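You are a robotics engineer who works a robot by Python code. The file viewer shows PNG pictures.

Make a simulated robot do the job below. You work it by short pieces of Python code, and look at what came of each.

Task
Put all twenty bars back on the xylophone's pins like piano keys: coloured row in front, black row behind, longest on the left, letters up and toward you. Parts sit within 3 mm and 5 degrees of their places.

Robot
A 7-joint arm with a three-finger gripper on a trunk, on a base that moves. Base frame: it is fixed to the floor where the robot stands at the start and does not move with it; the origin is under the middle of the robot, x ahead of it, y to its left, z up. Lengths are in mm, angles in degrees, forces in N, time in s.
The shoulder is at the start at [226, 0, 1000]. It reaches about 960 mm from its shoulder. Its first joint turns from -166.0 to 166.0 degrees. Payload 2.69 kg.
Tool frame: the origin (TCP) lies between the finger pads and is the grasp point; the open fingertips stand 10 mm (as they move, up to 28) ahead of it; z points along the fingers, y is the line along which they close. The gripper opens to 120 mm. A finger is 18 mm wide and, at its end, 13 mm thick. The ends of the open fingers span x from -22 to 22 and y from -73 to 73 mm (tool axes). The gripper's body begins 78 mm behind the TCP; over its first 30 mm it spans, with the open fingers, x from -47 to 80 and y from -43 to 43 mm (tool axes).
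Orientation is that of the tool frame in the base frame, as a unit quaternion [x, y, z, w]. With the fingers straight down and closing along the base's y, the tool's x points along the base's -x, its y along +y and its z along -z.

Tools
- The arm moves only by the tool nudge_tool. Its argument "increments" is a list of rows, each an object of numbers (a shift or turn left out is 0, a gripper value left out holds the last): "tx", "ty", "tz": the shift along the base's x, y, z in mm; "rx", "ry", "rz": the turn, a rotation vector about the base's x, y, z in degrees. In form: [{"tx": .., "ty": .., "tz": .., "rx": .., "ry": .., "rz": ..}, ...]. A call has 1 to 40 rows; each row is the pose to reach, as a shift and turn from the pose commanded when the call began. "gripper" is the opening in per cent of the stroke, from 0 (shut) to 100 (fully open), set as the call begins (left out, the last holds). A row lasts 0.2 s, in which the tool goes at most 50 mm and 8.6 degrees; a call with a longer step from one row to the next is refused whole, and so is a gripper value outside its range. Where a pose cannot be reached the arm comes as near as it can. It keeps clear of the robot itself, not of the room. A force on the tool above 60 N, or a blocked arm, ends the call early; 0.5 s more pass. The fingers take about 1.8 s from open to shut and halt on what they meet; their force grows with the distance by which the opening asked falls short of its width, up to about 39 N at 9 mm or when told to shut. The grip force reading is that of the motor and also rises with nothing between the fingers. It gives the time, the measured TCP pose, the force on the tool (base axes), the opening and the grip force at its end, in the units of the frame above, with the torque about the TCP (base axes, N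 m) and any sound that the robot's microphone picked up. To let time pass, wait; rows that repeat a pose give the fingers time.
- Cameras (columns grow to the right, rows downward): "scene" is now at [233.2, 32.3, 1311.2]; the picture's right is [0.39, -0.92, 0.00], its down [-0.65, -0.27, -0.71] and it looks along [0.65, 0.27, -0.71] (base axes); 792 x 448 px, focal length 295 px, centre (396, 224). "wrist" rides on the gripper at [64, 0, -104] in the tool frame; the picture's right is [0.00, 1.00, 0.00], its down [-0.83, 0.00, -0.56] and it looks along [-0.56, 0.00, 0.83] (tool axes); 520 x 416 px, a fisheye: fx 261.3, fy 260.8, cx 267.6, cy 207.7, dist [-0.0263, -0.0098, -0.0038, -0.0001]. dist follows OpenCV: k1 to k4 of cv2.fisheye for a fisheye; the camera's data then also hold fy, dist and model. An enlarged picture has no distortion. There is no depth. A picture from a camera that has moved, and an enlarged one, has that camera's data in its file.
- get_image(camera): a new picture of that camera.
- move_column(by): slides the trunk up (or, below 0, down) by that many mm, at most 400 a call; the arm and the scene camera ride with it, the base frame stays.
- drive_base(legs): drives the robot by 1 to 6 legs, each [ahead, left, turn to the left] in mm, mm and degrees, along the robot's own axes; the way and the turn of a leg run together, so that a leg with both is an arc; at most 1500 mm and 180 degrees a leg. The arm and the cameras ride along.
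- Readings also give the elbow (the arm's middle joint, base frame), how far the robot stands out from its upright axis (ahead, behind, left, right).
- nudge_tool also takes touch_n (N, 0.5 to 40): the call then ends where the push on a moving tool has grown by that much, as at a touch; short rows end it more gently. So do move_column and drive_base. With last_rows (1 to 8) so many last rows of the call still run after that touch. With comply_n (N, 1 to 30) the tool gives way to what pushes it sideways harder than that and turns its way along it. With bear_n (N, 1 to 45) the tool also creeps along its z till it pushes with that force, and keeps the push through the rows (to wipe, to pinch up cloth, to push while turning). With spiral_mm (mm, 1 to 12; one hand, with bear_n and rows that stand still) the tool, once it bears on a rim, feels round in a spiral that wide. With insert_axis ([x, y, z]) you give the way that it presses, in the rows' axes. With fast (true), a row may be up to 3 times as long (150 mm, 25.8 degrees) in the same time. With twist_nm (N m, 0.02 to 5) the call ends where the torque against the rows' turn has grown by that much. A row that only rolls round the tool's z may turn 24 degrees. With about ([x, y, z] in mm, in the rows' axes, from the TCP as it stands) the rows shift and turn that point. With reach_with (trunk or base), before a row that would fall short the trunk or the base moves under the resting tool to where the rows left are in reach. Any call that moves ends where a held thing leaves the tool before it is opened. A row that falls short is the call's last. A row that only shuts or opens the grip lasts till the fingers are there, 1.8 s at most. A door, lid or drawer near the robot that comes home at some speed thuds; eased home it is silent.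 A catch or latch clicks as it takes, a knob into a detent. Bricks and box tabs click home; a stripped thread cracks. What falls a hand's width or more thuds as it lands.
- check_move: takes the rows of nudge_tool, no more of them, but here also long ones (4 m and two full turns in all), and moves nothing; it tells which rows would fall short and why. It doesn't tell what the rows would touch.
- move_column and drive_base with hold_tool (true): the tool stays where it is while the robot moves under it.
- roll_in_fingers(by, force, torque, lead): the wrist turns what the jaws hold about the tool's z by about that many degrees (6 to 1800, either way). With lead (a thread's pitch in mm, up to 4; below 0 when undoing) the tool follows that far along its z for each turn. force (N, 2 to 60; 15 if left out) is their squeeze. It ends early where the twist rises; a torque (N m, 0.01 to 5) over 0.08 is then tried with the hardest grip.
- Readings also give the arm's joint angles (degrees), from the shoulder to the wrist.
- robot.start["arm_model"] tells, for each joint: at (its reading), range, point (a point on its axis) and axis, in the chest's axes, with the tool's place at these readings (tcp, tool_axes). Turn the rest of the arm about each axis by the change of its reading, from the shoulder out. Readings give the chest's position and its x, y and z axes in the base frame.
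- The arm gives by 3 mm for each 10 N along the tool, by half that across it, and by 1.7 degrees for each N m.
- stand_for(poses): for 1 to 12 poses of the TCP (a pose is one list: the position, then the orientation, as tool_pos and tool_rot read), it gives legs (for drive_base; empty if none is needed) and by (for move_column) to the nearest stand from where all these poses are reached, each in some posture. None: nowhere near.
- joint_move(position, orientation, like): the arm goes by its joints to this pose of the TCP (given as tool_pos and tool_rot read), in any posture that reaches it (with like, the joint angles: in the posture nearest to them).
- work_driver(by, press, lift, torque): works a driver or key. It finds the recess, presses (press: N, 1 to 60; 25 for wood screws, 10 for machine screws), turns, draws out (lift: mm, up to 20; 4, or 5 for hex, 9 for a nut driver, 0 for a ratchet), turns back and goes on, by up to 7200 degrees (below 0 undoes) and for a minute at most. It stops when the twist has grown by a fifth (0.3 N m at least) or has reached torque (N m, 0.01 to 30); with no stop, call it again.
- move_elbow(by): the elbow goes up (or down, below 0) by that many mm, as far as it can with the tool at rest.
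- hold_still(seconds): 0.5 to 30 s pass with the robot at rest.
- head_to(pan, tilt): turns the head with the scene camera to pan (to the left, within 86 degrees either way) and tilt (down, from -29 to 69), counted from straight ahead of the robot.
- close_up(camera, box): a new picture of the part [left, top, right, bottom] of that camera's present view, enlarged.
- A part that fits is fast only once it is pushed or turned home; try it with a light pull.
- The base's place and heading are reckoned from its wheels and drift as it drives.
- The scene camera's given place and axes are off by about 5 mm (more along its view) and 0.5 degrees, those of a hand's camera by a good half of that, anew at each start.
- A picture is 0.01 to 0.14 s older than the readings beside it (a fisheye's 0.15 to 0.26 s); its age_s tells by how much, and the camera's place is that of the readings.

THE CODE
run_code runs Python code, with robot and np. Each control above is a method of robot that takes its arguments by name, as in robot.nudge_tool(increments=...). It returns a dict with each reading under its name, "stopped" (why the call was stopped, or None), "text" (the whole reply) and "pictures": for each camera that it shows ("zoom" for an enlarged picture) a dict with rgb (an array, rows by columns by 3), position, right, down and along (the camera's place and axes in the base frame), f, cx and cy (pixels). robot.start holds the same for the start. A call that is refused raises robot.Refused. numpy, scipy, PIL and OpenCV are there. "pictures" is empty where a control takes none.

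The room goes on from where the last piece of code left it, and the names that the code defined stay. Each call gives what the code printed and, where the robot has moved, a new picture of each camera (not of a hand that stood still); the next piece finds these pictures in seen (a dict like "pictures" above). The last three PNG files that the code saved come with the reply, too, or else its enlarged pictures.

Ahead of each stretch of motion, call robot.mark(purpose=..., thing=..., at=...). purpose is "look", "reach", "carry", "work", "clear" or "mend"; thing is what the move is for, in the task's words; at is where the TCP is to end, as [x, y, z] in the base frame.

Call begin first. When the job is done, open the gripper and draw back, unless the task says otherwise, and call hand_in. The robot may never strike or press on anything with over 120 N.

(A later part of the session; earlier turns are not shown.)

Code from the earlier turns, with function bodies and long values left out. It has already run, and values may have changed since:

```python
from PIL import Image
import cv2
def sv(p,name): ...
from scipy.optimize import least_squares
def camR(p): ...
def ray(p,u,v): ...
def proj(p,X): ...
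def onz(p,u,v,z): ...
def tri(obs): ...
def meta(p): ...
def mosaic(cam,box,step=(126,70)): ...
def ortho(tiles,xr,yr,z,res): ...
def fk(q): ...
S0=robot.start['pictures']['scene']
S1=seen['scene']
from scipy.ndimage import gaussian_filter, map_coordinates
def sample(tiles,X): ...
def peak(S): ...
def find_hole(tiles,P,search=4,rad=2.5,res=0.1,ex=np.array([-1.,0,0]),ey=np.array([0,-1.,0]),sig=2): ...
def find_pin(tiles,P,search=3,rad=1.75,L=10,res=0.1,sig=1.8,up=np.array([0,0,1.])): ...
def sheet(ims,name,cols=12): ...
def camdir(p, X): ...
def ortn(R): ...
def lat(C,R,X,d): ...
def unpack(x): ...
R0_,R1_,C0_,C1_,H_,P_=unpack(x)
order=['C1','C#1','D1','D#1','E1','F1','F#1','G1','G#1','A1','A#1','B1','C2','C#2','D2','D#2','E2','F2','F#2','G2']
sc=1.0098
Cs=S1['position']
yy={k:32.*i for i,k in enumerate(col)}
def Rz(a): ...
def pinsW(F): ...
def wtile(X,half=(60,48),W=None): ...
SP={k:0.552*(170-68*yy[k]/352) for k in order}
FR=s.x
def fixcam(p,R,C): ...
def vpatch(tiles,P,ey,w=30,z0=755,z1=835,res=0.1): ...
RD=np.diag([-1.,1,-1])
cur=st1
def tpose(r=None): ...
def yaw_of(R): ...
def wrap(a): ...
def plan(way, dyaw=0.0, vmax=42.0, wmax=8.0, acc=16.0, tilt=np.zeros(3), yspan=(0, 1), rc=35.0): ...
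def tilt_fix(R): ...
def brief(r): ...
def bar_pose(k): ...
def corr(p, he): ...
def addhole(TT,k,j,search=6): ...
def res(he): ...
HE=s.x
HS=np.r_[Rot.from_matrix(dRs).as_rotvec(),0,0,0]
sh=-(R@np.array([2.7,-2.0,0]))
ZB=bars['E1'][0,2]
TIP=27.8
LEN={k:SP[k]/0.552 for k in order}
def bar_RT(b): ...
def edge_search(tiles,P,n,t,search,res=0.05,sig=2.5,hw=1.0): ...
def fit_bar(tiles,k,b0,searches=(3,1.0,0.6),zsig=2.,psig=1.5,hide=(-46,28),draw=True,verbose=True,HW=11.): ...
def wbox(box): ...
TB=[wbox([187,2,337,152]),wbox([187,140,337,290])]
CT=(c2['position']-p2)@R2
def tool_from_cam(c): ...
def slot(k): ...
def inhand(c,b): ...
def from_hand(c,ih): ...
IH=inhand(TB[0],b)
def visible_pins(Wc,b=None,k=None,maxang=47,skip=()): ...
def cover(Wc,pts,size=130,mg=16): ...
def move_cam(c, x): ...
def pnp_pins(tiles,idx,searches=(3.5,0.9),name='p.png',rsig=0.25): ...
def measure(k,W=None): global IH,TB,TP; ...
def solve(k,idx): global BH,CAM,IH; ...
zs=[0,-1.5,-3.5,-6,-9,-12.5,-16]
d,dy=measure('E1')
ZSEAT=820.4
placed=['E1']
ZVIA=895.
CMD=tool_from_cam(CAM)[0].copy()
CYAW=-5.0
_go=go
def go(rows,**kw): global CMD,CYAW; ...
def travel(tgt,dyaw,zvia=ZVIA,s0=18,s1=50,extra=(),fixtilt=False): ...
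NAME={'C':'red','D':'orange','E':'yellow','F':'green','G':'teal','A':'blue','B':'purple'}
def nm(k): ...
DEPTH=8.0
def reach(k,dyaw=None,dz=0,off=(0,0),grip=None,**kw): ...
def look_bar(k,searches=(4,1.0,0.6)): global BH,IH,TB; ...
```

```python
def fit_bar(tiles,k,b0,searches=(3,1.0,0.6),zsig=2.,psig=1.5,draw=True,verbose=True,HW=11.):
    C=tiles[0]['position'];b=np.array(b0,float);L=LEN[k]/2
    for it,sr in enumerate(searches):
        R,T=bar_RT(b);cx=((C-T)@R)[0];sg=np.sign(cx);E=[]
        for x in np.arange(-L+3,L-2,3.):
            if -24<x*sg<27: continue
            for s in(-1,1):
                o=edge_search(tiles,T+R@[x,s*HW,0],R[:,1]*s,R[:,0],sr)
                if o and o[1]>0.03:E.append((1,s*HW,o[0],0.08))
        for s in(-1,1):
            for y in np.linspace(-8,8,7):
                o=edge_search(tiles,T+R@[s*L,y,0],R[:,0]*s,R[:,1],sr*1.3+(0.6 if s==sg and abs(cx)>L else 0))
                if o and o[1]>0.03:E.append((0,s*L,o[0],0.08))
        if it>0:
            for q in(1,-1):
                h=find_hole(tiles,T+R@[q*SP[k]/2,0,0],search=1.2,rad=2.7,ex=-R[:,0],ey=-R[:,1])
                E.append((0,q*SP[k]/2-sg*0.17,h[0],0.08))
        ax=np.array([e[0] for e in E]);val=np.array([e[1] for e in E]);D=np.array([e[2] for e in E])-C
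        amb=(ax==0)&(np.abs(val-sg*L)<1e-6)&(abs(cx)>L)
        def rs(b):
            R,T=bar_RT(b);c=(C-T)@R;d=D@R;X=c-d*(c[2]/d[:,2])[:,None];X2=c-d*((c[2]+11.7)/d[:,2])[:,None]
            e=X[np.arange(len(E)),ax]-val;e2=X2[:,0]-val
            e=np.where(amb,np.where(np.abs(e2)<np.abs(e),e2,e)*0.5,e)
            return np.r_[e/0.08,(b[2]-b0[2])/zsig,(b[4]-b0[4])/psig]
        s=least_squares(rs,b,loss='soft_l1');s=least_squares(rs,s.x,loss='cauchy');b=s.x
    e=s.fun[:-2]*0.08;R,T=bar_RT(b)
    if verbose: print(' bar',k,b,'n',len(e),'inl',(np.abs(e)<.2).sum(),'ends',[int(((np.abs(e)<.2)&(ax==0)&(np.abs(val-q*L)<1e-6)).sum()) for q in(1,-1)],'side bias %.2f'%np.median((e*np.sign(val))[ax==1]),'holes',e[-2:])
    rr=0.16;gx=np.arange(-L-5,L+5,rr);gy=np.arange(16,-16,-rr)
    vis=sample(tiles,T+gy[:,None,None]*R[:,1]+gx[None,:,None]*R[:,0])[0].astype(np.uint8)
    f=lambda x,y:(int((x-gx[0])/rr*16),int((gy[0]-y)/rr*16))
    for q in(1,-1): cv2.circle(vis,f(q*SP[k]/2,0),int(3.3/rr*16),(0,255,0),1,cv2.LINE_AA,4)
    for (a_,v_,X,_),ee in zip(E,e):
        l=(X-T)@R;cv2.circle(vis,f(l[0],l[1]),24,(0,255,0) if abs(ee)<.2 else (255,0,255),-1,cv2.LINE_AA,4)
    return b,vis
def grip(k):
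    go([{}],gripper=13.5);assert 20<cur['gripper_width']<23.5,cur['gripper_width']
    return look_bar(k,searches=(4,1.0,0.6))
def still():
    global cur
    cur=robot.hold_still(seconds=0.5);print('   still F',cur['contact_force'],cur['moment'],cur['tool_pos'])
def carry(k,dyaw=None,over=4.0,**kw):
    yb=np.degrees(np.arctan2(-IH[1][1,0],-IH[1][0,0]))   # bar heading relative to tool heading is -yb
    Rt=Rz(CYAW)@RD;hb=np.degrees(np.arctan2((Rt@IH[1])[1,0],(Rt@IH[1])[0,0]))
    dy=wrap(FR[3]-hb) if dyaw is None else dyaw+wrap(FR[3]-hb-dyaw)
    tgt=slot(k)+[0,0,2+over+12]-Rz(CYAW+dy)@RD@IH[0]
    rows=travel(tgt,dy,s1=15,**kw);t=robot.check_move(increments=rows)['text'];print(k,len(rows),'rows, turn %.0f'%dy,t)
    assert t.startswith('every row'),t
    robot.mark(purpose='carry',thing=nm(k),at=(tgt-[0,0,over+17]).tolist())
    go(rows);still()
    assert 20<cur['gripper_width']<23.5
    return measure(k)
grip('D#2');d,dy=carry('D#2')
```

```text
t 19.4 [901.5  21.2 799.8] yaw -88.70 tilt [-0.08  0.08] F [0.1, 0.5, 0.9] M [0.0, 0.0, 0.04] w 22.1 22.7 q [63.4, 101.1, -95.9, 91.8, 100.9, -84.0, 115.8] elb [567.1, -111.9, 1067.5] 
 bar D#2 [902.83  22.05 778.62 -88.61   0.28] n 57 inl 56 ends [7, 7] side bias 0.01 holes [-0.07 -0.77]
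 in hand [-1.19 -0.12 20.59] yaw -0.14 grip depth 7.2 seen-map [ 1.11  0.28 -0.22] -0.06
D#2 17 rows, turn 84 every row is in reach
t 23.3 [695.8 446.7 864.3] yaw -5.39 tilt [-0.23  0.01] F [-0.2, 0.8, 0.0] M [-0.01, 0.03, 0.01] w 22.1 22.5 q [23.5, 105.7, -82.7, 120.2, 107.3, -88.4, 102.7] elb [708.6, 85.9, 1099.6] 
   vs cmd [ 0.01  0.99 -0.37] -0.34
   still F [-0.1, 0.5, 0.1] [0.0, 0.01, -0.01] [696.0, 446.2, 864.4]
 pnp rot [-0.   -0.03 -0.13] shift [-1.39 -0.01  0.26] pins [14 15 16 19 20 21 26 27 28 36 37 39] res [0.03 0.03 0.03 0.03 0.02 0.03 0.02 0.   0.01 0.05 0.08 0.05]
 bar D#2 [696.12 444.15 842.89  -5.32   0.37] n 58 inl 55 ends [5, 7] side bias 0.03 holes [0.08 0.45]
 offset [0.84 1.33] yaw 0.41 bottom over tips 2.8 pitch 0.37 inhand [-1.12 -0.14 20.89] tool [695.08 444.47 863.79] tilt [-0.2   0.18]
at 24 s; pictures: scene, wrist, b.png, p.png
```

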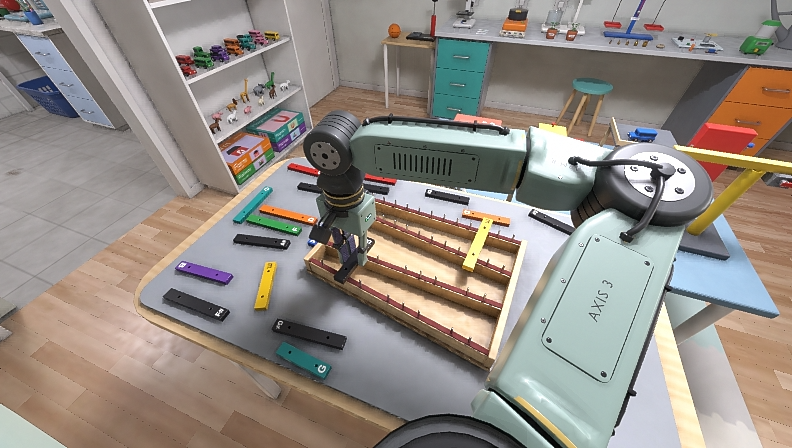

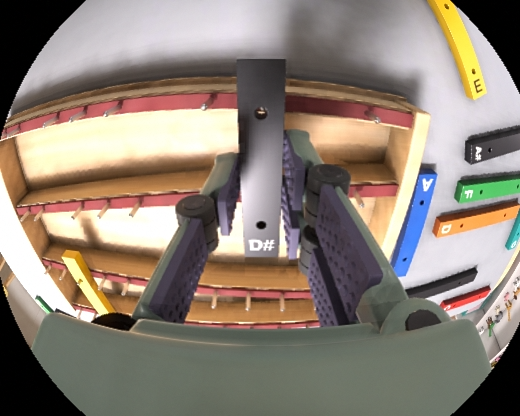

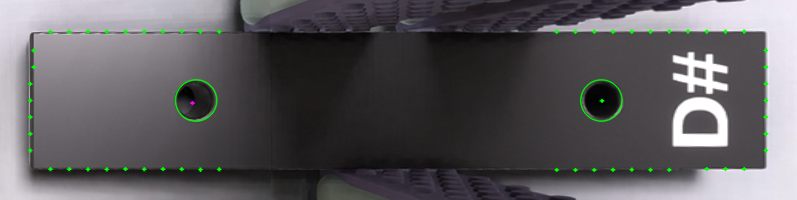

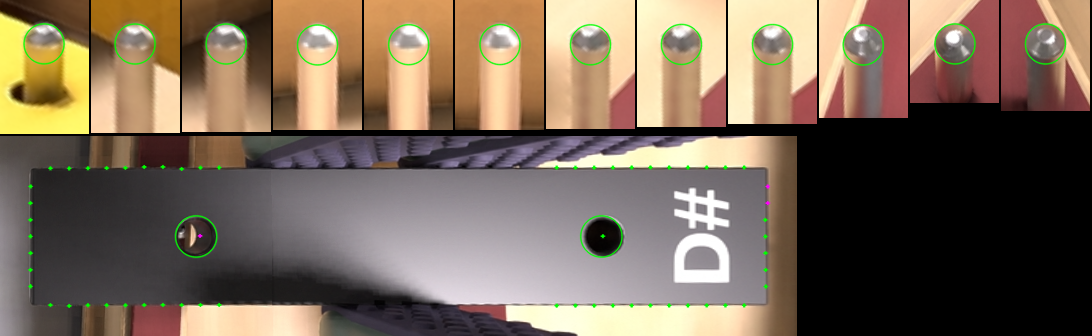

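```python
def neigh(k):
    return [q for q in placed if ('#' in q)==('#' in k) and abs(abs(yy[q]-yy[k])-32)<1]
def lower(k,d,dy,touch=8):
    ztop=BH[2];depth=TIP-IH[0][2]
    zend=ZSEAT+(depth+1.8 if neigh(k) else 1.2)
    D=ztop-zend;free=max(0,ztop-12-828.0)
    zs=[-min(free*0.3,1.5),-min(free*0.7,3.5)] if free>1 else [0]
    step=2.
    while zs[-1]>-D+0.01:
        zs.append(max(-D,zs[-1]-step));step=min(step+0.7,4.5)
    rows=[dict(tx=float(d[0]),ty=float(d[1]),tz=float(z),rz=float(dy)) for z in zs]
    go(rows,touch_n=touch);return cur['stopped']
def release(k):
    robot.mark(purpose='clear',thing=nm(k),at=cur['tool_pos'])
    go([{}],gripper=30);d,dy=measure(k)
    ok=abs(BH[2]-ZSEAT)<0.7 and abs(BH[4])<0.6 and np.hypot(*d[:2])<1.3
    print('SEATED' if ok else 'NOT SEATED',k,'top %.2f'%BH[2])
    if ok and k not in placed: placed.append(k)
    return ok
st=lower('D#2',d,dy)
d,dy=measure('D#2')
```

```text
t 25.8 [696.5 446.6 842.6] yaw -4.93 tilt [-0.34  0.13] F [0.4, -0.6, -1.5] M [-0.01, 0.02, 0.02] w 22.1 22.6 q [23.1, 104.0, -85.2, 120.8, 104.6, -87.1, 102.8] elb [712.2, 84.2, 1090.3] 
   vs cmd [-0.13 -0.73 -0.66] -0.19
 pnp rot [-0.11  0.12 -0.04] shift [-1.06 -0.43 -0.08] pins [15 27 28 36 37 39] res [0.04 0.02 0.04 0.02 0.06 0.03]
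 bar D#2 [696.87 445.83 822.81  -4.85   0.29] n 58 inl 55 ends [7, 7] side bias 0.00 holes [-0.26  0.08]
 offset [ 0.09 -0.35] yaw -0.06 bottom over tips -17.3 pitch 0.29 inhand [-1.13 -0.15 20.79] tool [695.85 446.18 843.6 ] tilt [-0.28  0.24]
at 26 s; pictures: scene, wrist, p.png
```

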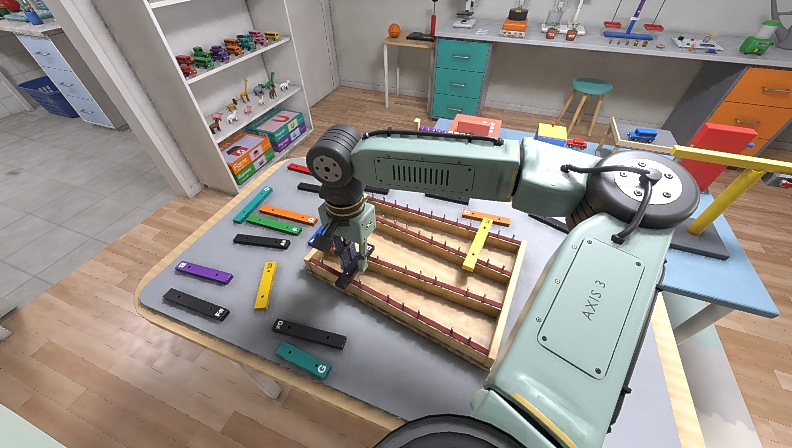

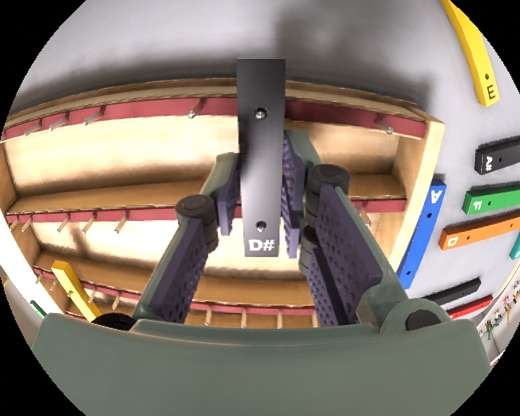

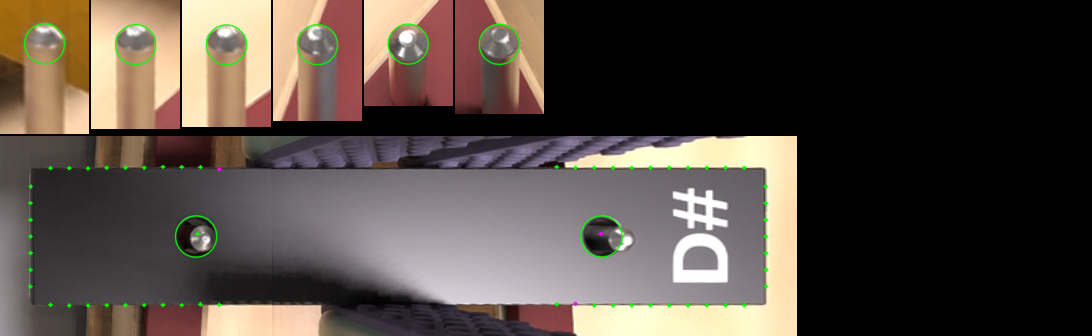

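```python
release('D#2')
for n,a,b in(('abacus R',(476,106),(531,139)),('abacus L',(383,93),(417,120)),('jib tip',(596,115),(673,152)),('bucket',(574,178),(636,216)),('red box',(660,102),(728,126))):
    print(n,tri([(corr(S0,HS),*a),(corr(S1,HS),*b)]))
for k in order: print(k,*bar_pose(k))
```

```text
t 26.5 [696.6 446.7 842.5] yaw -4.93 tilt [-0.34  0.13] F [0.2, 0.0, -0.3] M [-0.02, 0.0, 0.0] w 36.4 0.0 q [23.1, 104.0, -85.2, 120.8, 104.6, -87.1, 102.8] elb [712.2, 84.2, 1090.3] 
 pnp rot [-0.12  0.13 -0.04] shift [-0.97 -0.33 -1.5 ] pins [15 27 28 36 37 39] res [0.03 0.02 0.02 0.02 0.07 0.03]
 bar D#2 [696.79 445.97 820.07  -4.89   0.14] n 58 inl 55 ends [7, 7] side bias 0.01 holes [0.44 0.  ]
 offset [ 0.17 -0.49] yaw -0.02 bottom over tips -20.0 pitch 0.14 inhand [-1.   -0.11 22.1 ] tool [695.91 446.28 842.17] tilt [-0.28  0.26]
SEATED D#2 top 820.07
abacus R (array([1229.76,  163.99,  887.04]), [1.1586107782920485, 1.1586107782923225])
abacus L (array([1238.  ,  506.75,  877.44]), [0.6465545659807338, 0.6465545659808445])
jib tip (array([1335.33, -205.1 ,  871.88]), [3.577169110483451, 3.5771691104834136])
bucket (array([1344.98, -236.83,  627.37]), [0.20028242147594305, 0.2002824214762829])
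red box (array([1781.46, -503.57,  789.46]), [0.13892594580325607, 0.1389259458031291])
C1 [1030.14  583.17  778.84] 95.5872950620548
C#1 [1024.43   39.67  778.84] 71.3666245439319
D1 [800.15 707.84 778.84] -86.31693123311108
D#1 [924.75 675.39 778.84] -83.68002122724229
E1 [768.7  -76.36 778.84] -5.59121186156187
F1 [756.05 719.1  778.84] -86.63247469039119
F#1 [513.93 719.04 778.84] -87.1777248030224
G1 [800.99 822.29 778.84] 5.2823852964168525
G#1 [548.71 471.74 778.84] 97.8695378949817
A1 [804.66 591.18 778.84] 179.94366759223703
A#1 [699.57 709.38 778.84] -76.67781702494699
B1 [578.58 766.78 778.84] 96.30298863368877
C2 [988.8  780.27 778.84] -90.11034245219045
C#2 [1029.18  339.39  778.84] 93.1969411660329
D2 [985.28 223.74 778.84] 94.67792648945424
D#2 [901.72  21.77 778.84] -88.55170337483781
E2 [604.75 617.29 778.84] 28.654053359445072
F2 [1009.93  -73.88  778.84] -170.35192374229126
F#2 [983.61 553.42 778.84] 97.31429612757647
G2 [504.85 453.27 778.84] -91.7397769285973
at 27 s; pictures: scene, wrist, p.png
```

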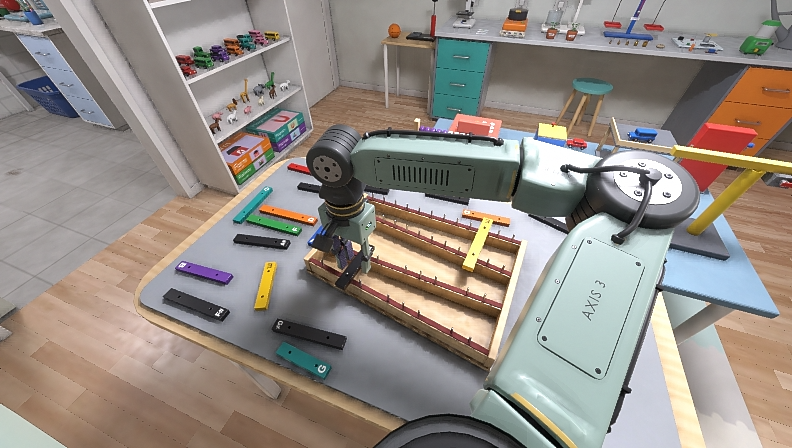

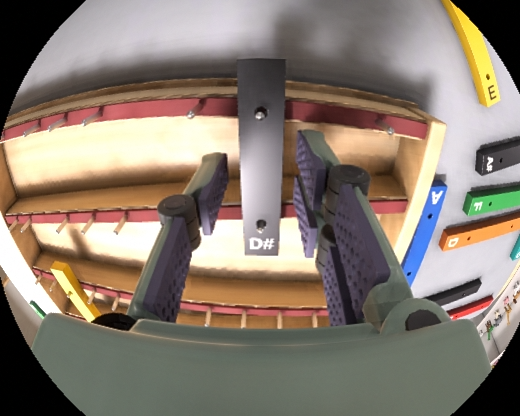

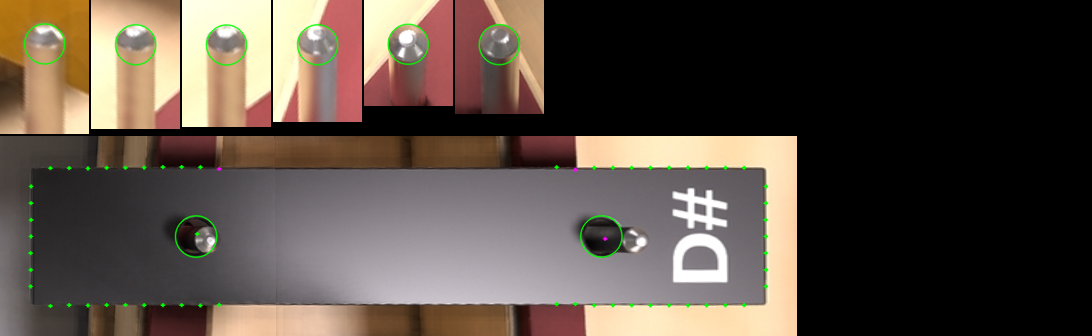

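```python
def fr_local(X): return (np.asarray(X)-FR[:3])@Rz(FR[3])
Sc=corr(S1,HS)
cn=[]
for u,v in[(1368,291),(1300,1106),(143,953),(197,261)]:
    X=np.array([1000-0.35*v,600-0.35*u,820]);uv=proj(S1,X);Y=onz(Sc,*uv,811);cn.append(Y);print(fr_local(Y))
FRAME=np.array([fr_local(y) for y in cn]);FRAME[:,:2]+=np.array([[3,-3],[-3,-3],[-3,3],[3,3]])
def rect(c,a,x0,x1,y0,y1): return (np.array([[x0,y0,0],[x1,y0,0],[x1,y1,0],[x0,y1,0]])@Rz(a).T+c)[:,:2]
def pdist(A,B):
    def pts(P): return np.concatenate([np.linspace(P[i],P[(i+1)%len(P)],40) for i in range(len(P))])
    return min(min(-cv2.pointPolygonTest(B.astype(np.float32),(float(x),float(y)),True) for x,y in pts(A)),min(-cv2.pointPolygonTest(A.astype(np.float32),(float(x),float(y)),True) for x,y in B))
def clear(k,flip,w,gone):
    c,a=bar_pose(k);a+=180*flip;F=[rect(c,a,-23,23,w/2,w/2+13),rect(c,a,-10,10,-w/2-13,-w/2)]
    ob={q:rect(*bar_pose(q),-LEN[q]/2,LEN[q]/2,-11,11) for q in order if q!=k and q not in gone}
    ob['frame']=(FRAME@Rz(FR[3]).T+FR[:3])[:,:2]
    return [(round(d,1),q) for d,q in sorted((min(pdist(f,o) for f in F),q) for q,o in ob.items())[:2]]
gone=list(placed)
for k,fl in[('G#1',0),('C#1',0),('D2',0),('C#2',0),('F2',1),('G2',1),('F#1',1),('B1',0),('E2',0),('A#1',0),('F1',0),('D1',0),('G1',0),('D#1',0),('C2',0),('C1',0),('F#2',0),('A1',1)]:
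    print(k,clear(k,fl,32,gone));gone.append(k)
```

```text
[ 58.01 -31.25 -15.08]
[-230.79  -31.6   -15.08]
[-210.11  383.84  -15.08]
[ 35.96 384.3  -15.08]
G#1 [(-0.1, 'G2'), (77.1, 'frame')]
C#1 [(76.0, 'F2'), (93.8, 'D2')]
D2 [(41.8, 'C#2'), (43.4, 'frame')]
C#2 [(83.9, 'frame'), (136.9, 'C1')]
F2 [(185.3, 'frame'), (538.9, 'C1')]
G2 [(118.8, 'frame'), (120.6, 'E2')]
F#1 [(29.0, 'B1'), (100.2, 'E2')]
B1 [(65.7, 'A#1'), (113.4, 'E2')]
E2 [(54.1, 'frame'), (84.5, 'A#1')]
A#1 [(13.4, 'F1'), (56.8, 'D1')]
F1 [(3.2, 'D1'), (65.2, 'G1')]
D1 [(79.2, 'D#1'), (80.3, 'G1')]
G1 [(99.8, 'D#1'), (155.5, 'C2')]
D#1 [(30.8, 'C2'), (52.5, 'F#2')]
C2 [(89.4, 'C1'), (151.3, 'F#2')]
C1 [(9.3, 'F#2'), (84.0, 'frame')]
F#2 [(34.6, 'frame'), (78.1, 'A1')]
A1 [(9.6, 'frame')]
at 27 s; pictures: none, as the robot has not moved
```

```python
def reach(k,flip=0,dyaw=None,dz=0,off=(0,0),grip=None,**kw):
    c,a=bar_pose(k);a+=180*flip;tgt=np.array([c[0]+off[0],c[1]+off[1],ZB-DEPTH+TIP+dz])
    dy=wrap(a-CYAW) if dyaw is None else dyaw+wrap(a-CYAW-dyaw)
    rows=travel(tgt,dy,**kw);t=robot.check_move(increments=rows)['text'];print(k,len(rows),'rows, turn %.0f'%dy,t)
    assert t.startswith('every row'),t
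    robot.mark(purpose='reach',thing=nm(k),at=tgt.tolist())
    go(rows,**({} if grip is None else dict(gripper=grip)))
print(clear('G2',1,32,placed))
reach('G2',flip=1,grip=26.5,s1=65);look_bar('G2')
```

```text
[(4.7, 'G#1'), (118.8, 'frame')]
G2 16 rows, turn 93 every row is in reach
t 30.2 [503.4 453.9 799.5] yaw 88.06 tilt [-0.32  0.17] F [0.1, -0.3, -0.4] M [-0.02, 0.01, 0.0] w 31.2 0.1 q [7.7, 94.8, -84.4, 143.3, 97.6, -89.6, 47.6] elb [737.8, 176.5, 1033.2] 
   vs cmd [-1.45  0.63  0.86] -0.20
 bar G2 [506.67 454.44 777.78 -91.87  -0.05] n 50 inl 46 ends [7, 4] side bias -0.00 holes [ 0.02 -0.21]
 in hand [-3.61  0.06 20.74] yaw 179.87 grip depth 7.1 seen-map [ 1.82  1.17 -1.06] -0.13
at 30 s; pictures: scene, wrist, b.png
```

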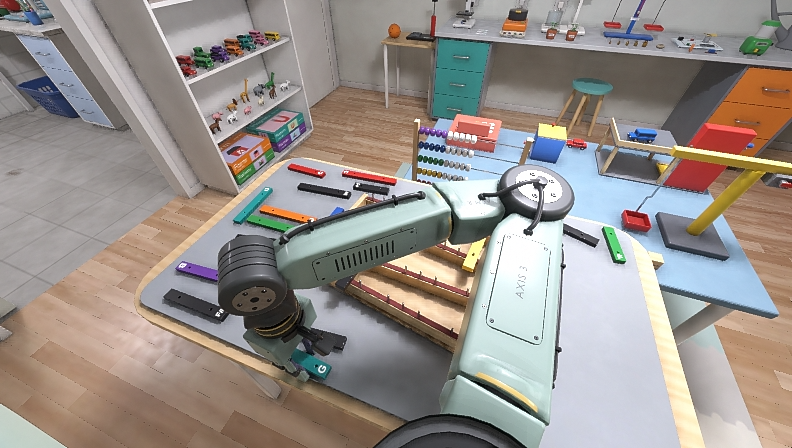

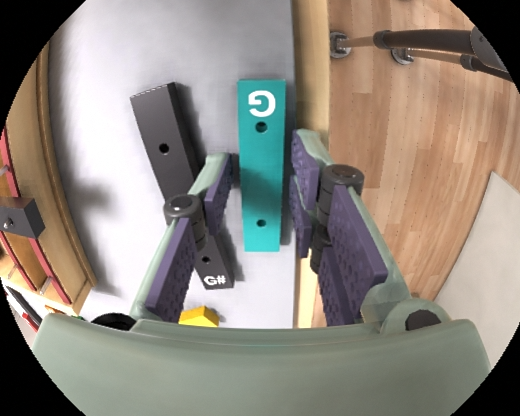

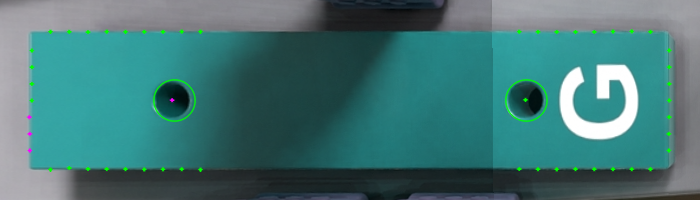

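```python
grip('G2');d,dy=carry('G2')
```

```text
t 31.2 [503.3 453.7 799.3] yaw 88.06 tilt [-0.4   0.09] F [0.3, 0.4, 0.0] M [-0.02, 0.02, 0.0] w 22.0 22.8 q [7.7, 94.8, -84.5, 143.3, 97.5, -89.6, 47.6] elb [737.9, 174.5, 1034.1] 
 bar G2 [506.68 453.79 777.75 -91.83  -0.13] n 50 inl 48 ends [7, 6] side bias -0.00 holes [ 0.04 -0.2 ]
 in hand [-3.04 -0.07 20.58] yaw 179.84 grip depth 7.2 seen-map [ 1.84  0.52 -1.09] -0.09
G2 16 rows, turn 87 every row is in reach
t 34.9 [882.5 509.7 865.8] yaw 175.07 tilt [ 0.22 -0.12] F [0.0, -0.7, -0.2] M [-0.01, -0.01, -0.01] w 22.0 22.4 q [6.6, 95.5, -81.6, 77.5, 93.7, -99.3, -103.6] elb [733.3, 186.7, 1037.8] 
   vs cmd [ 0.32 -0.09  1.14] 0.14
   still F [-0.3, -0.2, 0.8] [-0.03, 0.03, 0.01] [882.2, 510.1, 865.6]
 pnp rot [0.22 0.12 0.03] shift [ 0.02 -0.61 -0.23] pins [ 7  8  9 10 18 19 20 27 28 31] res [0.09 0.05 0.05 0.08 0.03 0.04 0.03 0.12 0.09 0.15]
 bar G2 [881.59 509.85 844.46  -4.77   0.47] n 50 inl 50 ends [7, 7] side bias -0.04 holes [-0.02 -0.03]
 offset [-2.43  0.27] yaw -0.14 bottom over tips 4.4 pitch 0.47 inhand [-3.19 -0.11 20.46] tool [884.8  509.39 864.91] tilt [0.23 0.11]
at 35 s; pictures: scene, wrist, b.png, p.png
```

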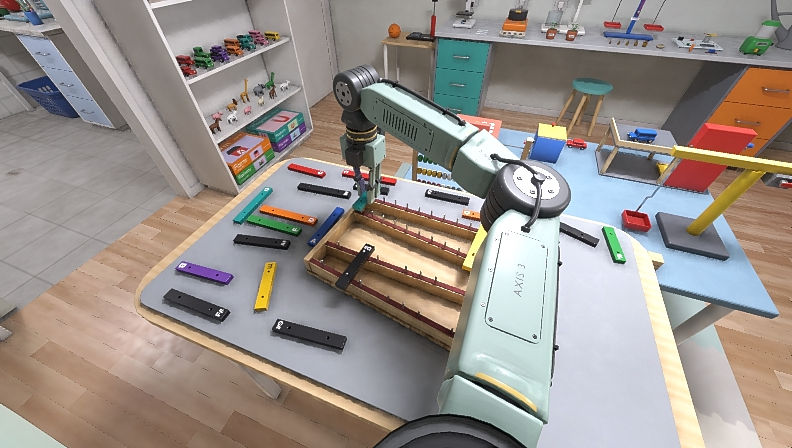

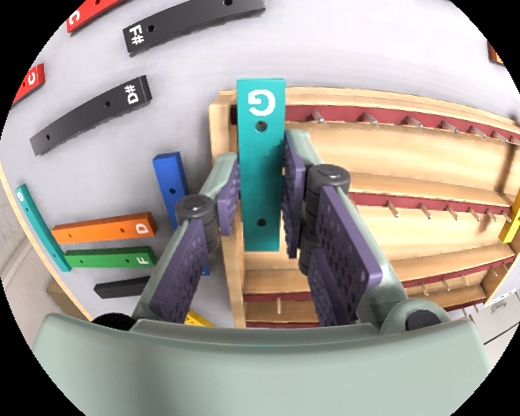

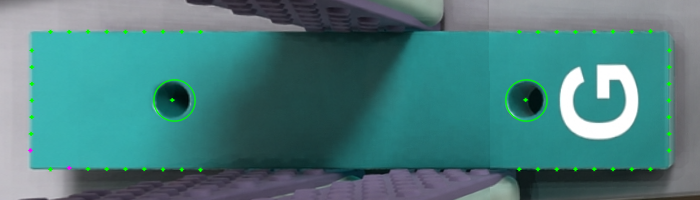

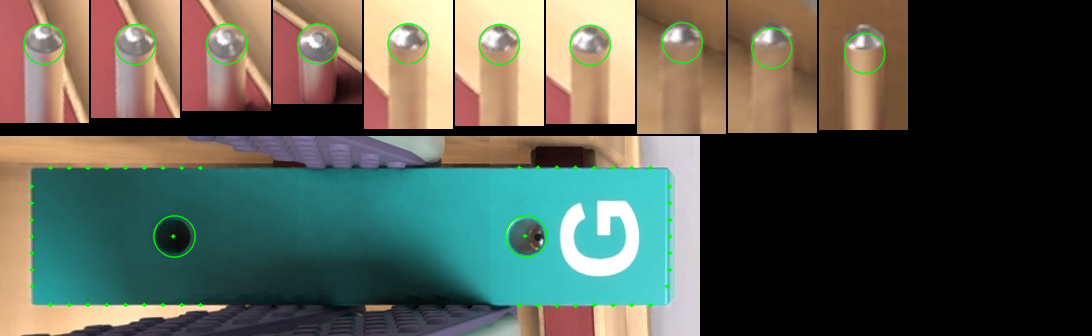

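```python
c0=fixcam(S0,R0_,Cs+(C0_-Cs)*sc+sh);c1=fixcam(S1,R1_,Cs+sh);zz=[]
for a,b in(((1371,299),(1368,291)),((204,269),(197,261)),((152,959),(143,953))):
    X,e=tri([(c0,*proj(S0,[1000-.35*a[1],600-.35*a[0],822])),(c1,*proj(S1,[1000-.35*b[1],600-.35*b[0],820]))]);print(X,e);zz.append(X[2])
if max(zz)<812.8:
    st=lower('G2',d,dy)
    if st: still();d,dy=measure('G2')
```

```text
[903.06 123.51 812.17] [0.07753590704572413, 0.07753590704571849]
[914.16 537.26 814.21] [0.1643980734139263, 0.16439807341375065]
[671.12 558.11 813.55] [0.02441675311127839, 0.02441675311119826]
at 35 s; pictures: none, as the robot has not moved
```

```python
def lower(k,d,dy,touch=8):
    ztop=BH[2];depth=TIP-IH[0][2]
    zend=ZSEAT+(depth+1.8 if neigh(k) else 1.2)
    if k in('C1','G2'): zend=max(zend,816+depth)
    D=ztop-zend;free=max(0,ztop-12-828.0)
    zs=[-min(free*0.3,1.5),-min(free*0.7,3.5)] if free>1 else [0]
    step=2.
    while zs[-1]>-D+0.01:
        zs.append(max(-D,zs[-1]-step));step=min(step+0.7,4.5)
    rows=[dict(tx=float(d[0]),ty=float(d[1]),tz=float(z),rz=float(dy)) for z in zs]
    go(rows,touch_n=touch);return cur['stopped']
def release(k,g=28):
    robot.mark(purpose='clear',thing=nm(k),at=cur['tool_pos'])
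    go([{}],gripper=g);d,dy=measure(k)
    ok=abs(BH[2]-ZSEAT)<0.8 and abs(BH[4])<0.7 and np.hypot(*d[:2])<1.3
    print('SEATED' if ok else 'NOT SEATED',k,'top %.2f'%BH[2])
    if ok and k not in placed: placed.append(k)
    return ok
def finish(k,d,dy):
    st=lower(k,d,dy)
    if st: still();return measure(k)
    release(k);return d,dy
d,dy=finish('G2',d,dy)
```

```text
t 37.3 [880.4 509.  844.4] yaw 174.96 tilt [ 0.22 -0.12] F [1.2, 1.9, 0.5] M [0.03, -0.01, -0.02] w 22.0 23.1 q [7.2, 93.6, -82.4, 79.3, 92.2, -98.0, -102.6] elb [735.4, 181.2, 1027.6] 
   vs cmd [ 0.55 -1.04  0.52] 0.13
t 37.8 [880.9 508.4 842.9] yaw 175.07 tilt [-0. -0.] F [0.2, 1.0, 0.5] M [0.01, 0.02, -0.01] w 33.1 0.2 q [7.3, 93.6, -82.4, 79.4, 92.1, -98.0, -102.6] elb [735.4, 181.2, 1027.6] 
 pnp rot [ 0.12  0.01 -0.19] shift [-1.47  0.02 -0.43] pins [ 8  9 10 18 19 20] res [0.02 0.02 0.02 0.02 0.01 0.04]
 bar G2 [878.57 509.98 820.31  -5.16   0.08] n 50 inl 48 ends [7, 7] side bias -0.01 holes [0.34 0.27]
 offset [0.6  0.14] yaw 0.25 bottom over tips -19.8 pitch 0.08 inhand [-3.19 -0.97 22.92] tool [881.63 508.66 843.23] tilt [ 0.16 -0.06]
SEATED G2 top 820.31
at 38 s; pictures: scene, wrist, p.png
```

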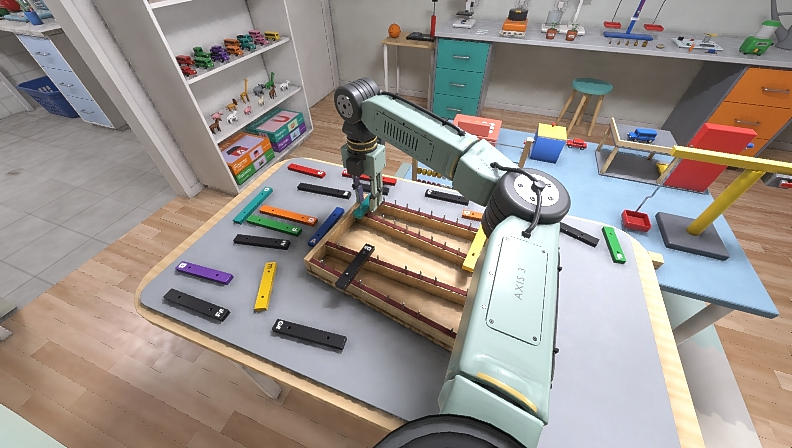

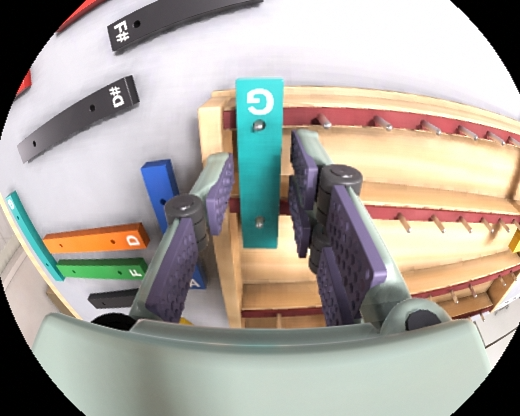

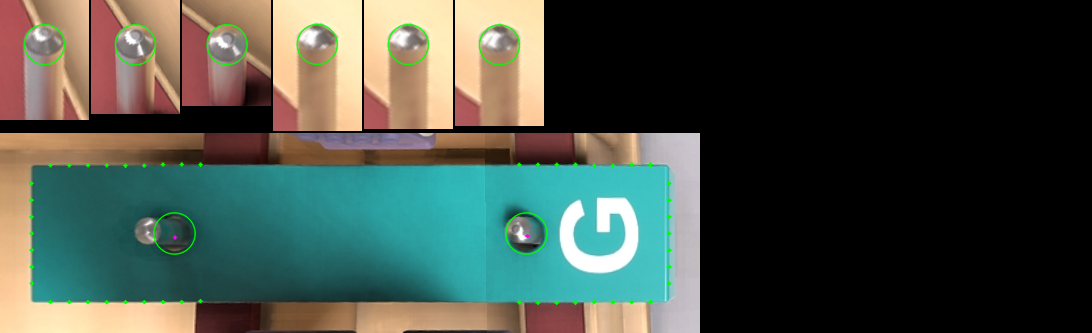

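```python
CT[0]+=1.0;DEPTH=8.5
reach('F#1',flip=1);look_bar('F#1')
```

```text
F#1 17 rows, turn -82 every row is in reach
t 41.7 [513.6 718.5 797.2] yaw 92.75 tilt [ 0.   -0.16] F [-0.5, -0.8, 0.8] M [0.0, 0.02, 0.01] w 33.1 0.0 q [-29.0, 98.0, -92.8, 93.4, 97.7, -86.8, 29.0] elb [674.4, 394.0, 1049.0] 
   vs cmd [-0.33 -0.54 -0.94] -0.07
 bar F#1 [515.94 719.41 778.28 -87.22  -0.07] n 78 inl 77 ends [7, 7] side bias 0.00 holes [0.02 0.01]
 in hand [-1.87 -0.08 19.4 ] yaw -179.98 grip depth 8.4 seen-map [ 2.01  0.38 -0.56] -0.04
at 42 s; pictures: scene, wrist, b.png
```

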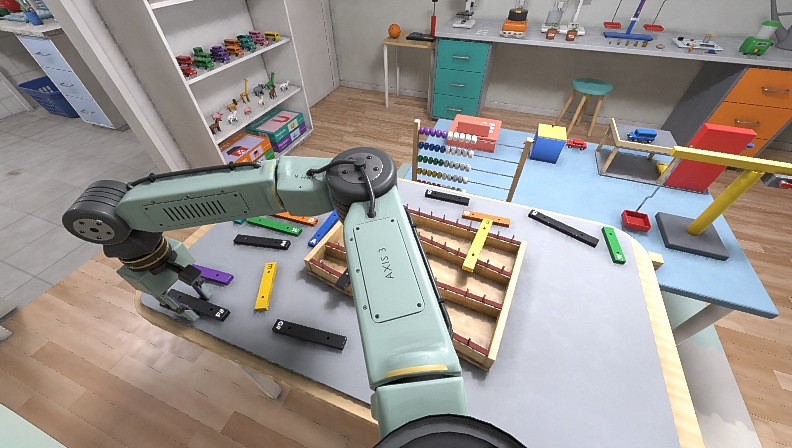

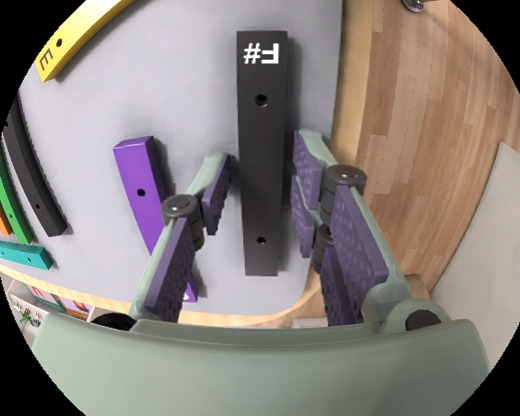

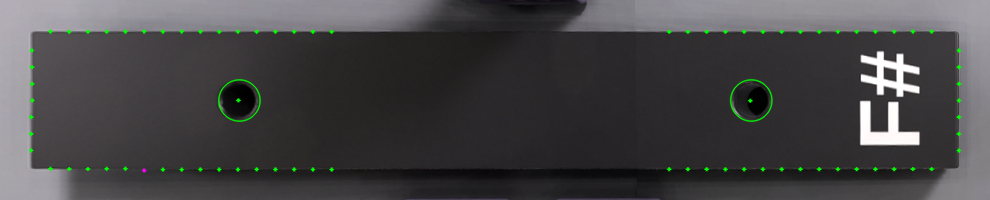

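```python
grip('F#1');d,dy=carry('F#1')
```

```text
t 42.7 [513.6 718.5 797.1] yaw 92.75 tilt [ 0.   -0.16] F [-0.3, -0.2, 0.4] M [0.01, 0.0, 0.05] w 21.9 22.6 q [-29.0, 98.0, -92.8, 93.4, 97.7, -86.8, 29.0] elb [674.4, 394.0, 1049.0] 
 bar F#1 [515.86 719.41 778.89 -87.1   -0.05] n 78 inl 78 ends [7, 7] side bias 0.01 holes [0.02 0.03]
 in hand [-1.88 -0.06 18.58] yaw 179.90 grip depth 9.2 seen-map [1.93 0.38 0.05] 0.08
F#1 17 rows, turn 82 every row is in reach
t 46.5 [686.7 285.8 862.8] yaw 174.84 tilt [-0.11  0.12] F [0.5, 0.6, -1.0] M [-0.02, -0.01, -0.01] w 21.9 22.6 q [51.0, 94.4, -73.4, 135.6, 105.2, -98.4, -88.7] elb [627.5, -68.2, 1039.1] 
   vs cmd [ 1.56 -0.04  0.14] -0.15
   still F [0.8, -0.3, -0.5] [-0.01, 0.0, 0.0] [686.7, 285.8, 863.3]
 pnp rot [ 0.11 -0.03 -0.09] shift [-1.2  -1.09 -1.7 ] pins [24 25 27 28 32 37 38] res [0.06 0.03 0.05 0.02 0.04 0.03 0.05]
 bar F#1 [684.83 284.72 844.73  -5.1    0.39] n 78 inl 77 ends [7, 7] side bias -0.04 holes [ 0.76 -0.16]
 offset [-1.56  1.35] yaw 0.19 bottom over tips 4.7 pitch 0.39 inhand [-1.79 -0.11 18.92] tool [686.62 284.43 863.65] tilt [0.03 0.04]
at 47 s; pictures: scene, wrist, b.png, p.png
```

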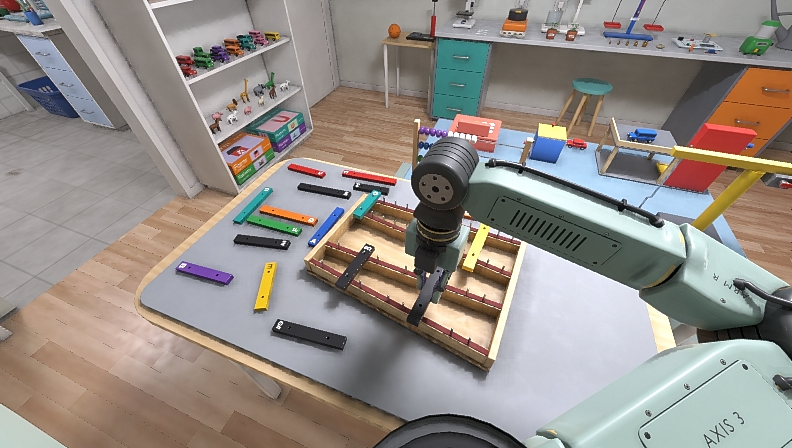

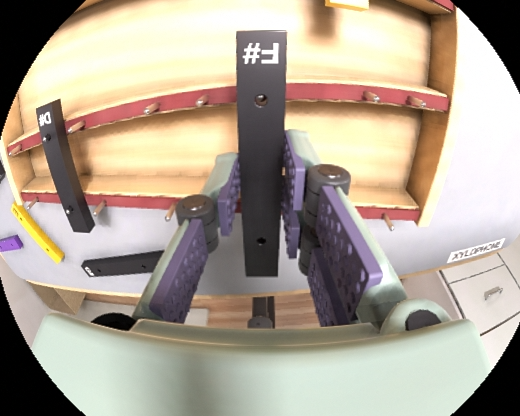

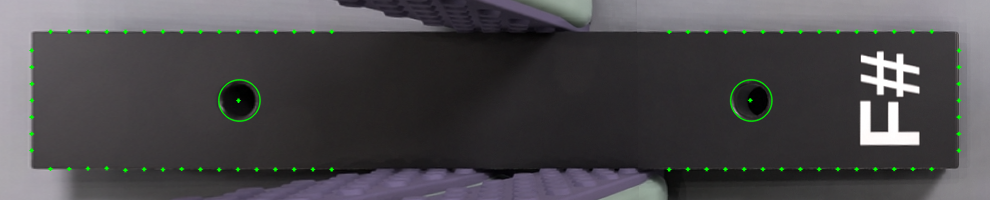

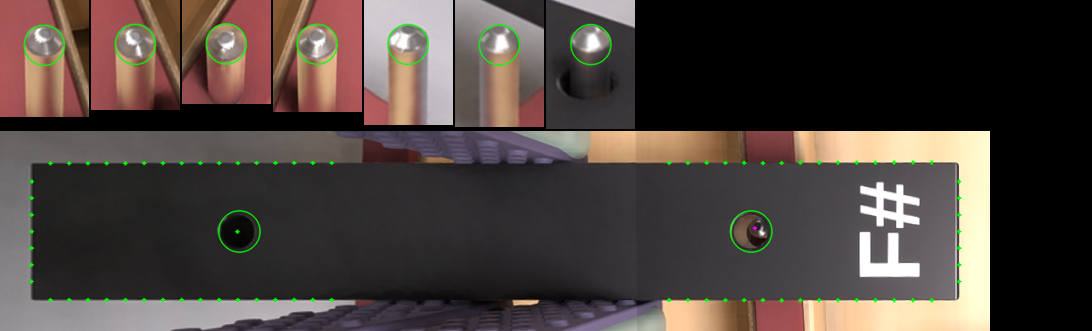

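```python
d,dy=finish('F#1',d,dy)
```

```text
t 49.0 [683.6 287.1 840.7] yaw 175.19 tilt [0.   0.11] F [0.4, 0.0, -0.6] M [-0.03, 0.04, -0.03] w 21.9 22.2 q [51.1, 93.2, -77.1, 137.0, 101.7, -96.4, -88.6] elb [629.8, -66.9, 1026.9] 
   vs cmd [-0.45 -0.08  1.13] 0.05
t 49.8 [683.5 287.2 840.7] yaw 175.19 tilt [0.   0.11] F [0.7, -0.2, 0.0] M [-0.01, 0.01, -0.03] w 33.0 0.0 q [51.1, 93.2, -77.1, 137.0, 101.7, -96.4, -88.6] elb [629.8, -66.9, 1026.9] 
 pnp rot [-0.47 -1.46  0.1 ] shift [-3.85  0.75  2.54] pins [24 25 27 28 32 36 37] res [0.46 0.05 0.49 0.02 0.04 0.22 0.03]
 bar F#1 [682.9  286.84 821.64  -4.57  -1.25] n 78 inl 76 ends [7, 7] side bias -0.04 holes [ 0.73 -0.64]
 offset [ 0.37 -0.77] yaw -0.34 bottom over tips -18.4 pitch -1.25 inhand [-1.8  -0.06 19.02] tool [684.21 286.81 840.71] tilt [-0.53 -1.44]
NOT SEATED F#1 top 821.64
at 50 s; pictures: scene, wrist, p.png
```

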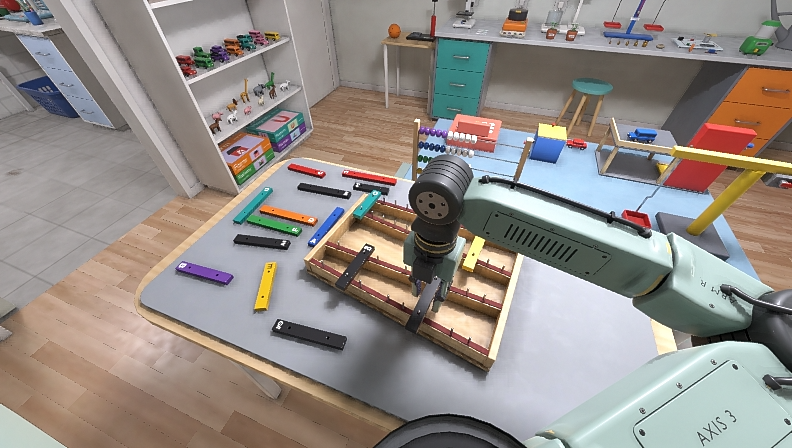

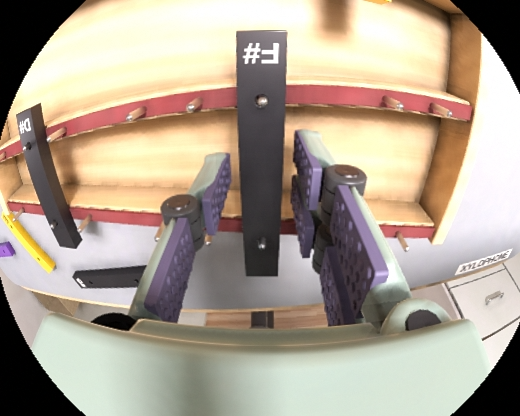

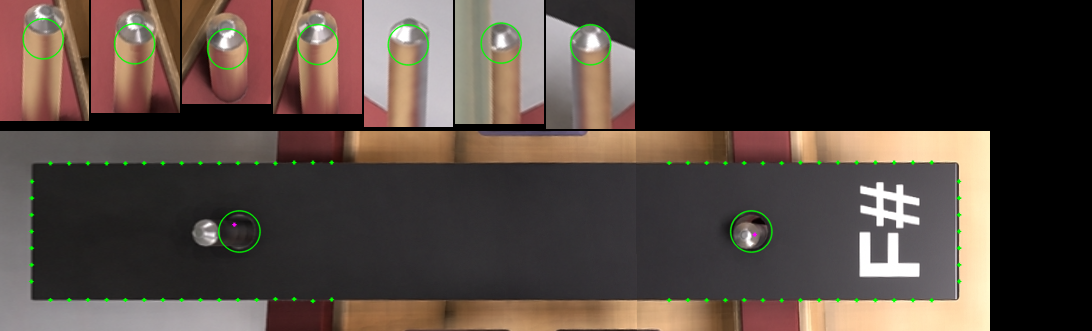

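```python
def find_pin(tiles,P,search=3,rad=2.0,L=5,res=0.1,sig=1.6,up=np.array([0,0,1.]),prior=0.0):
    C=tiles[0]['position'];P=np.asarray(P,float);a=P-C;a/=np.linalg.norm(a)
    ex=-(up-a*(up@a));sn=np.linalg.norm(ex);ex/=sn;ey=np.cross(ex,a)
    n=int((search+rad+1.5)/res);l=L*sn;nl=int(l/res)
    X=P+(np.arange(-n,n+nl+1)*res)[:,None,None]*ex+(np.arange(-n,n+1)*res)[None,:,None]*ey
    im,cov=sample(tiles,X)
    J=np.dstack([im.mean(-1),2.0*(im[...,0]-im[...,2]),2.0*(im[...,0]-im[...,1])]).astype(np.float32)
    gy=gaussian_filter(J,(sig,sig,0),order=(1,0,0));gx=gaussian_filter(J,(sig,sig,0),order=(0,1,0))
    m=int(search/res);S=np.zeros((2*m+1,2*m+1))
    def sh_(G,x,y): return cv2.warpAffine(G.astype(np.float32),np.float32([[1,0,n-m+x/res],[0,1,n-m+y/res]]),(2*m+1,2*m+1),flags=cv2.INTER_LINEAR|cv2.WARP_INVERSE_MAP)
    pts=[(rad*np.cos(t),-rad*np.sin(t),np.cos(t),-np.sin(t),1.) for t in np.linspace(0,np.pi,17)]
    pts+=[(s*rad,y,s,0,1.) for s in(-1,1) for y in np.linspace(0.3,max(l,0.4),8)]
    pts+=[(s*rad,y,s,0,-1.) for s in(-1,1) for y in(-1.7,-2.2,-2.7)]
    for x,y,nx,ny,w in pts:
        G=np.sqrt(np.clip(np.linalg.norm(gx*nx+gy*ny,axis=-1)-0.7*np.linalg.norm(-gx*ny+gy*nx,axis=-1),0,12))
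        S+=w*sh_(G,x,y)
    S/=33
    sat=(im.max(-1)-im.min(-1))/(im.max(-1)+20);k=np.zeros((35,35),np.float32);cv2.ellipse(k,(17,15),(15,12),0,0,360,1,-1)
    S-=3.0*sh_(cv2.filter2D(sat.astype(np.float32),-1,k/k.sum()),0,0)
    i,j,s=peak(gaussian_filter(S,0.8))
    Q=P+(i-m)*res*ex+(j-m)*res*ey
    vis=np.clip(im,0,255).astype(np.uint8).copy();cv2.circle(vis,(int(round((j-m+n)*16)),int(round((i-m+n)*16))),int(rad/res*16),(0,255,0),1,cv2.LINE_AA,4)
    return Q,s*(cov>0.98),vis
d,dy=solve('F#1',[24,25,27,28,32,36,37])
```

```text
pnp rot [ 0.05 -0.1   0.03] shift [-1.17 -0.63 -0.41] pins [24 25 27 28 32 36 37] res [0.07 0.05 0.16 0.2  0.01 0.11 0.07]
 bar F#1 [682.77 286.62 820.19  -4.64   0.14] n 78 inl 76 ends [7, 7] side bias -0.04 holes [ 0.73 -0.64]
 offset [ 0.51 -0.55] yaw -0.27 bottom over tips -19.9 pitch 0.14 inhand [-1.8  -0.07 19.01] tool [684.52 286.4  839.2 ] tilt [-0.01 -0.09]
at 50 s; pictures: p.png
```

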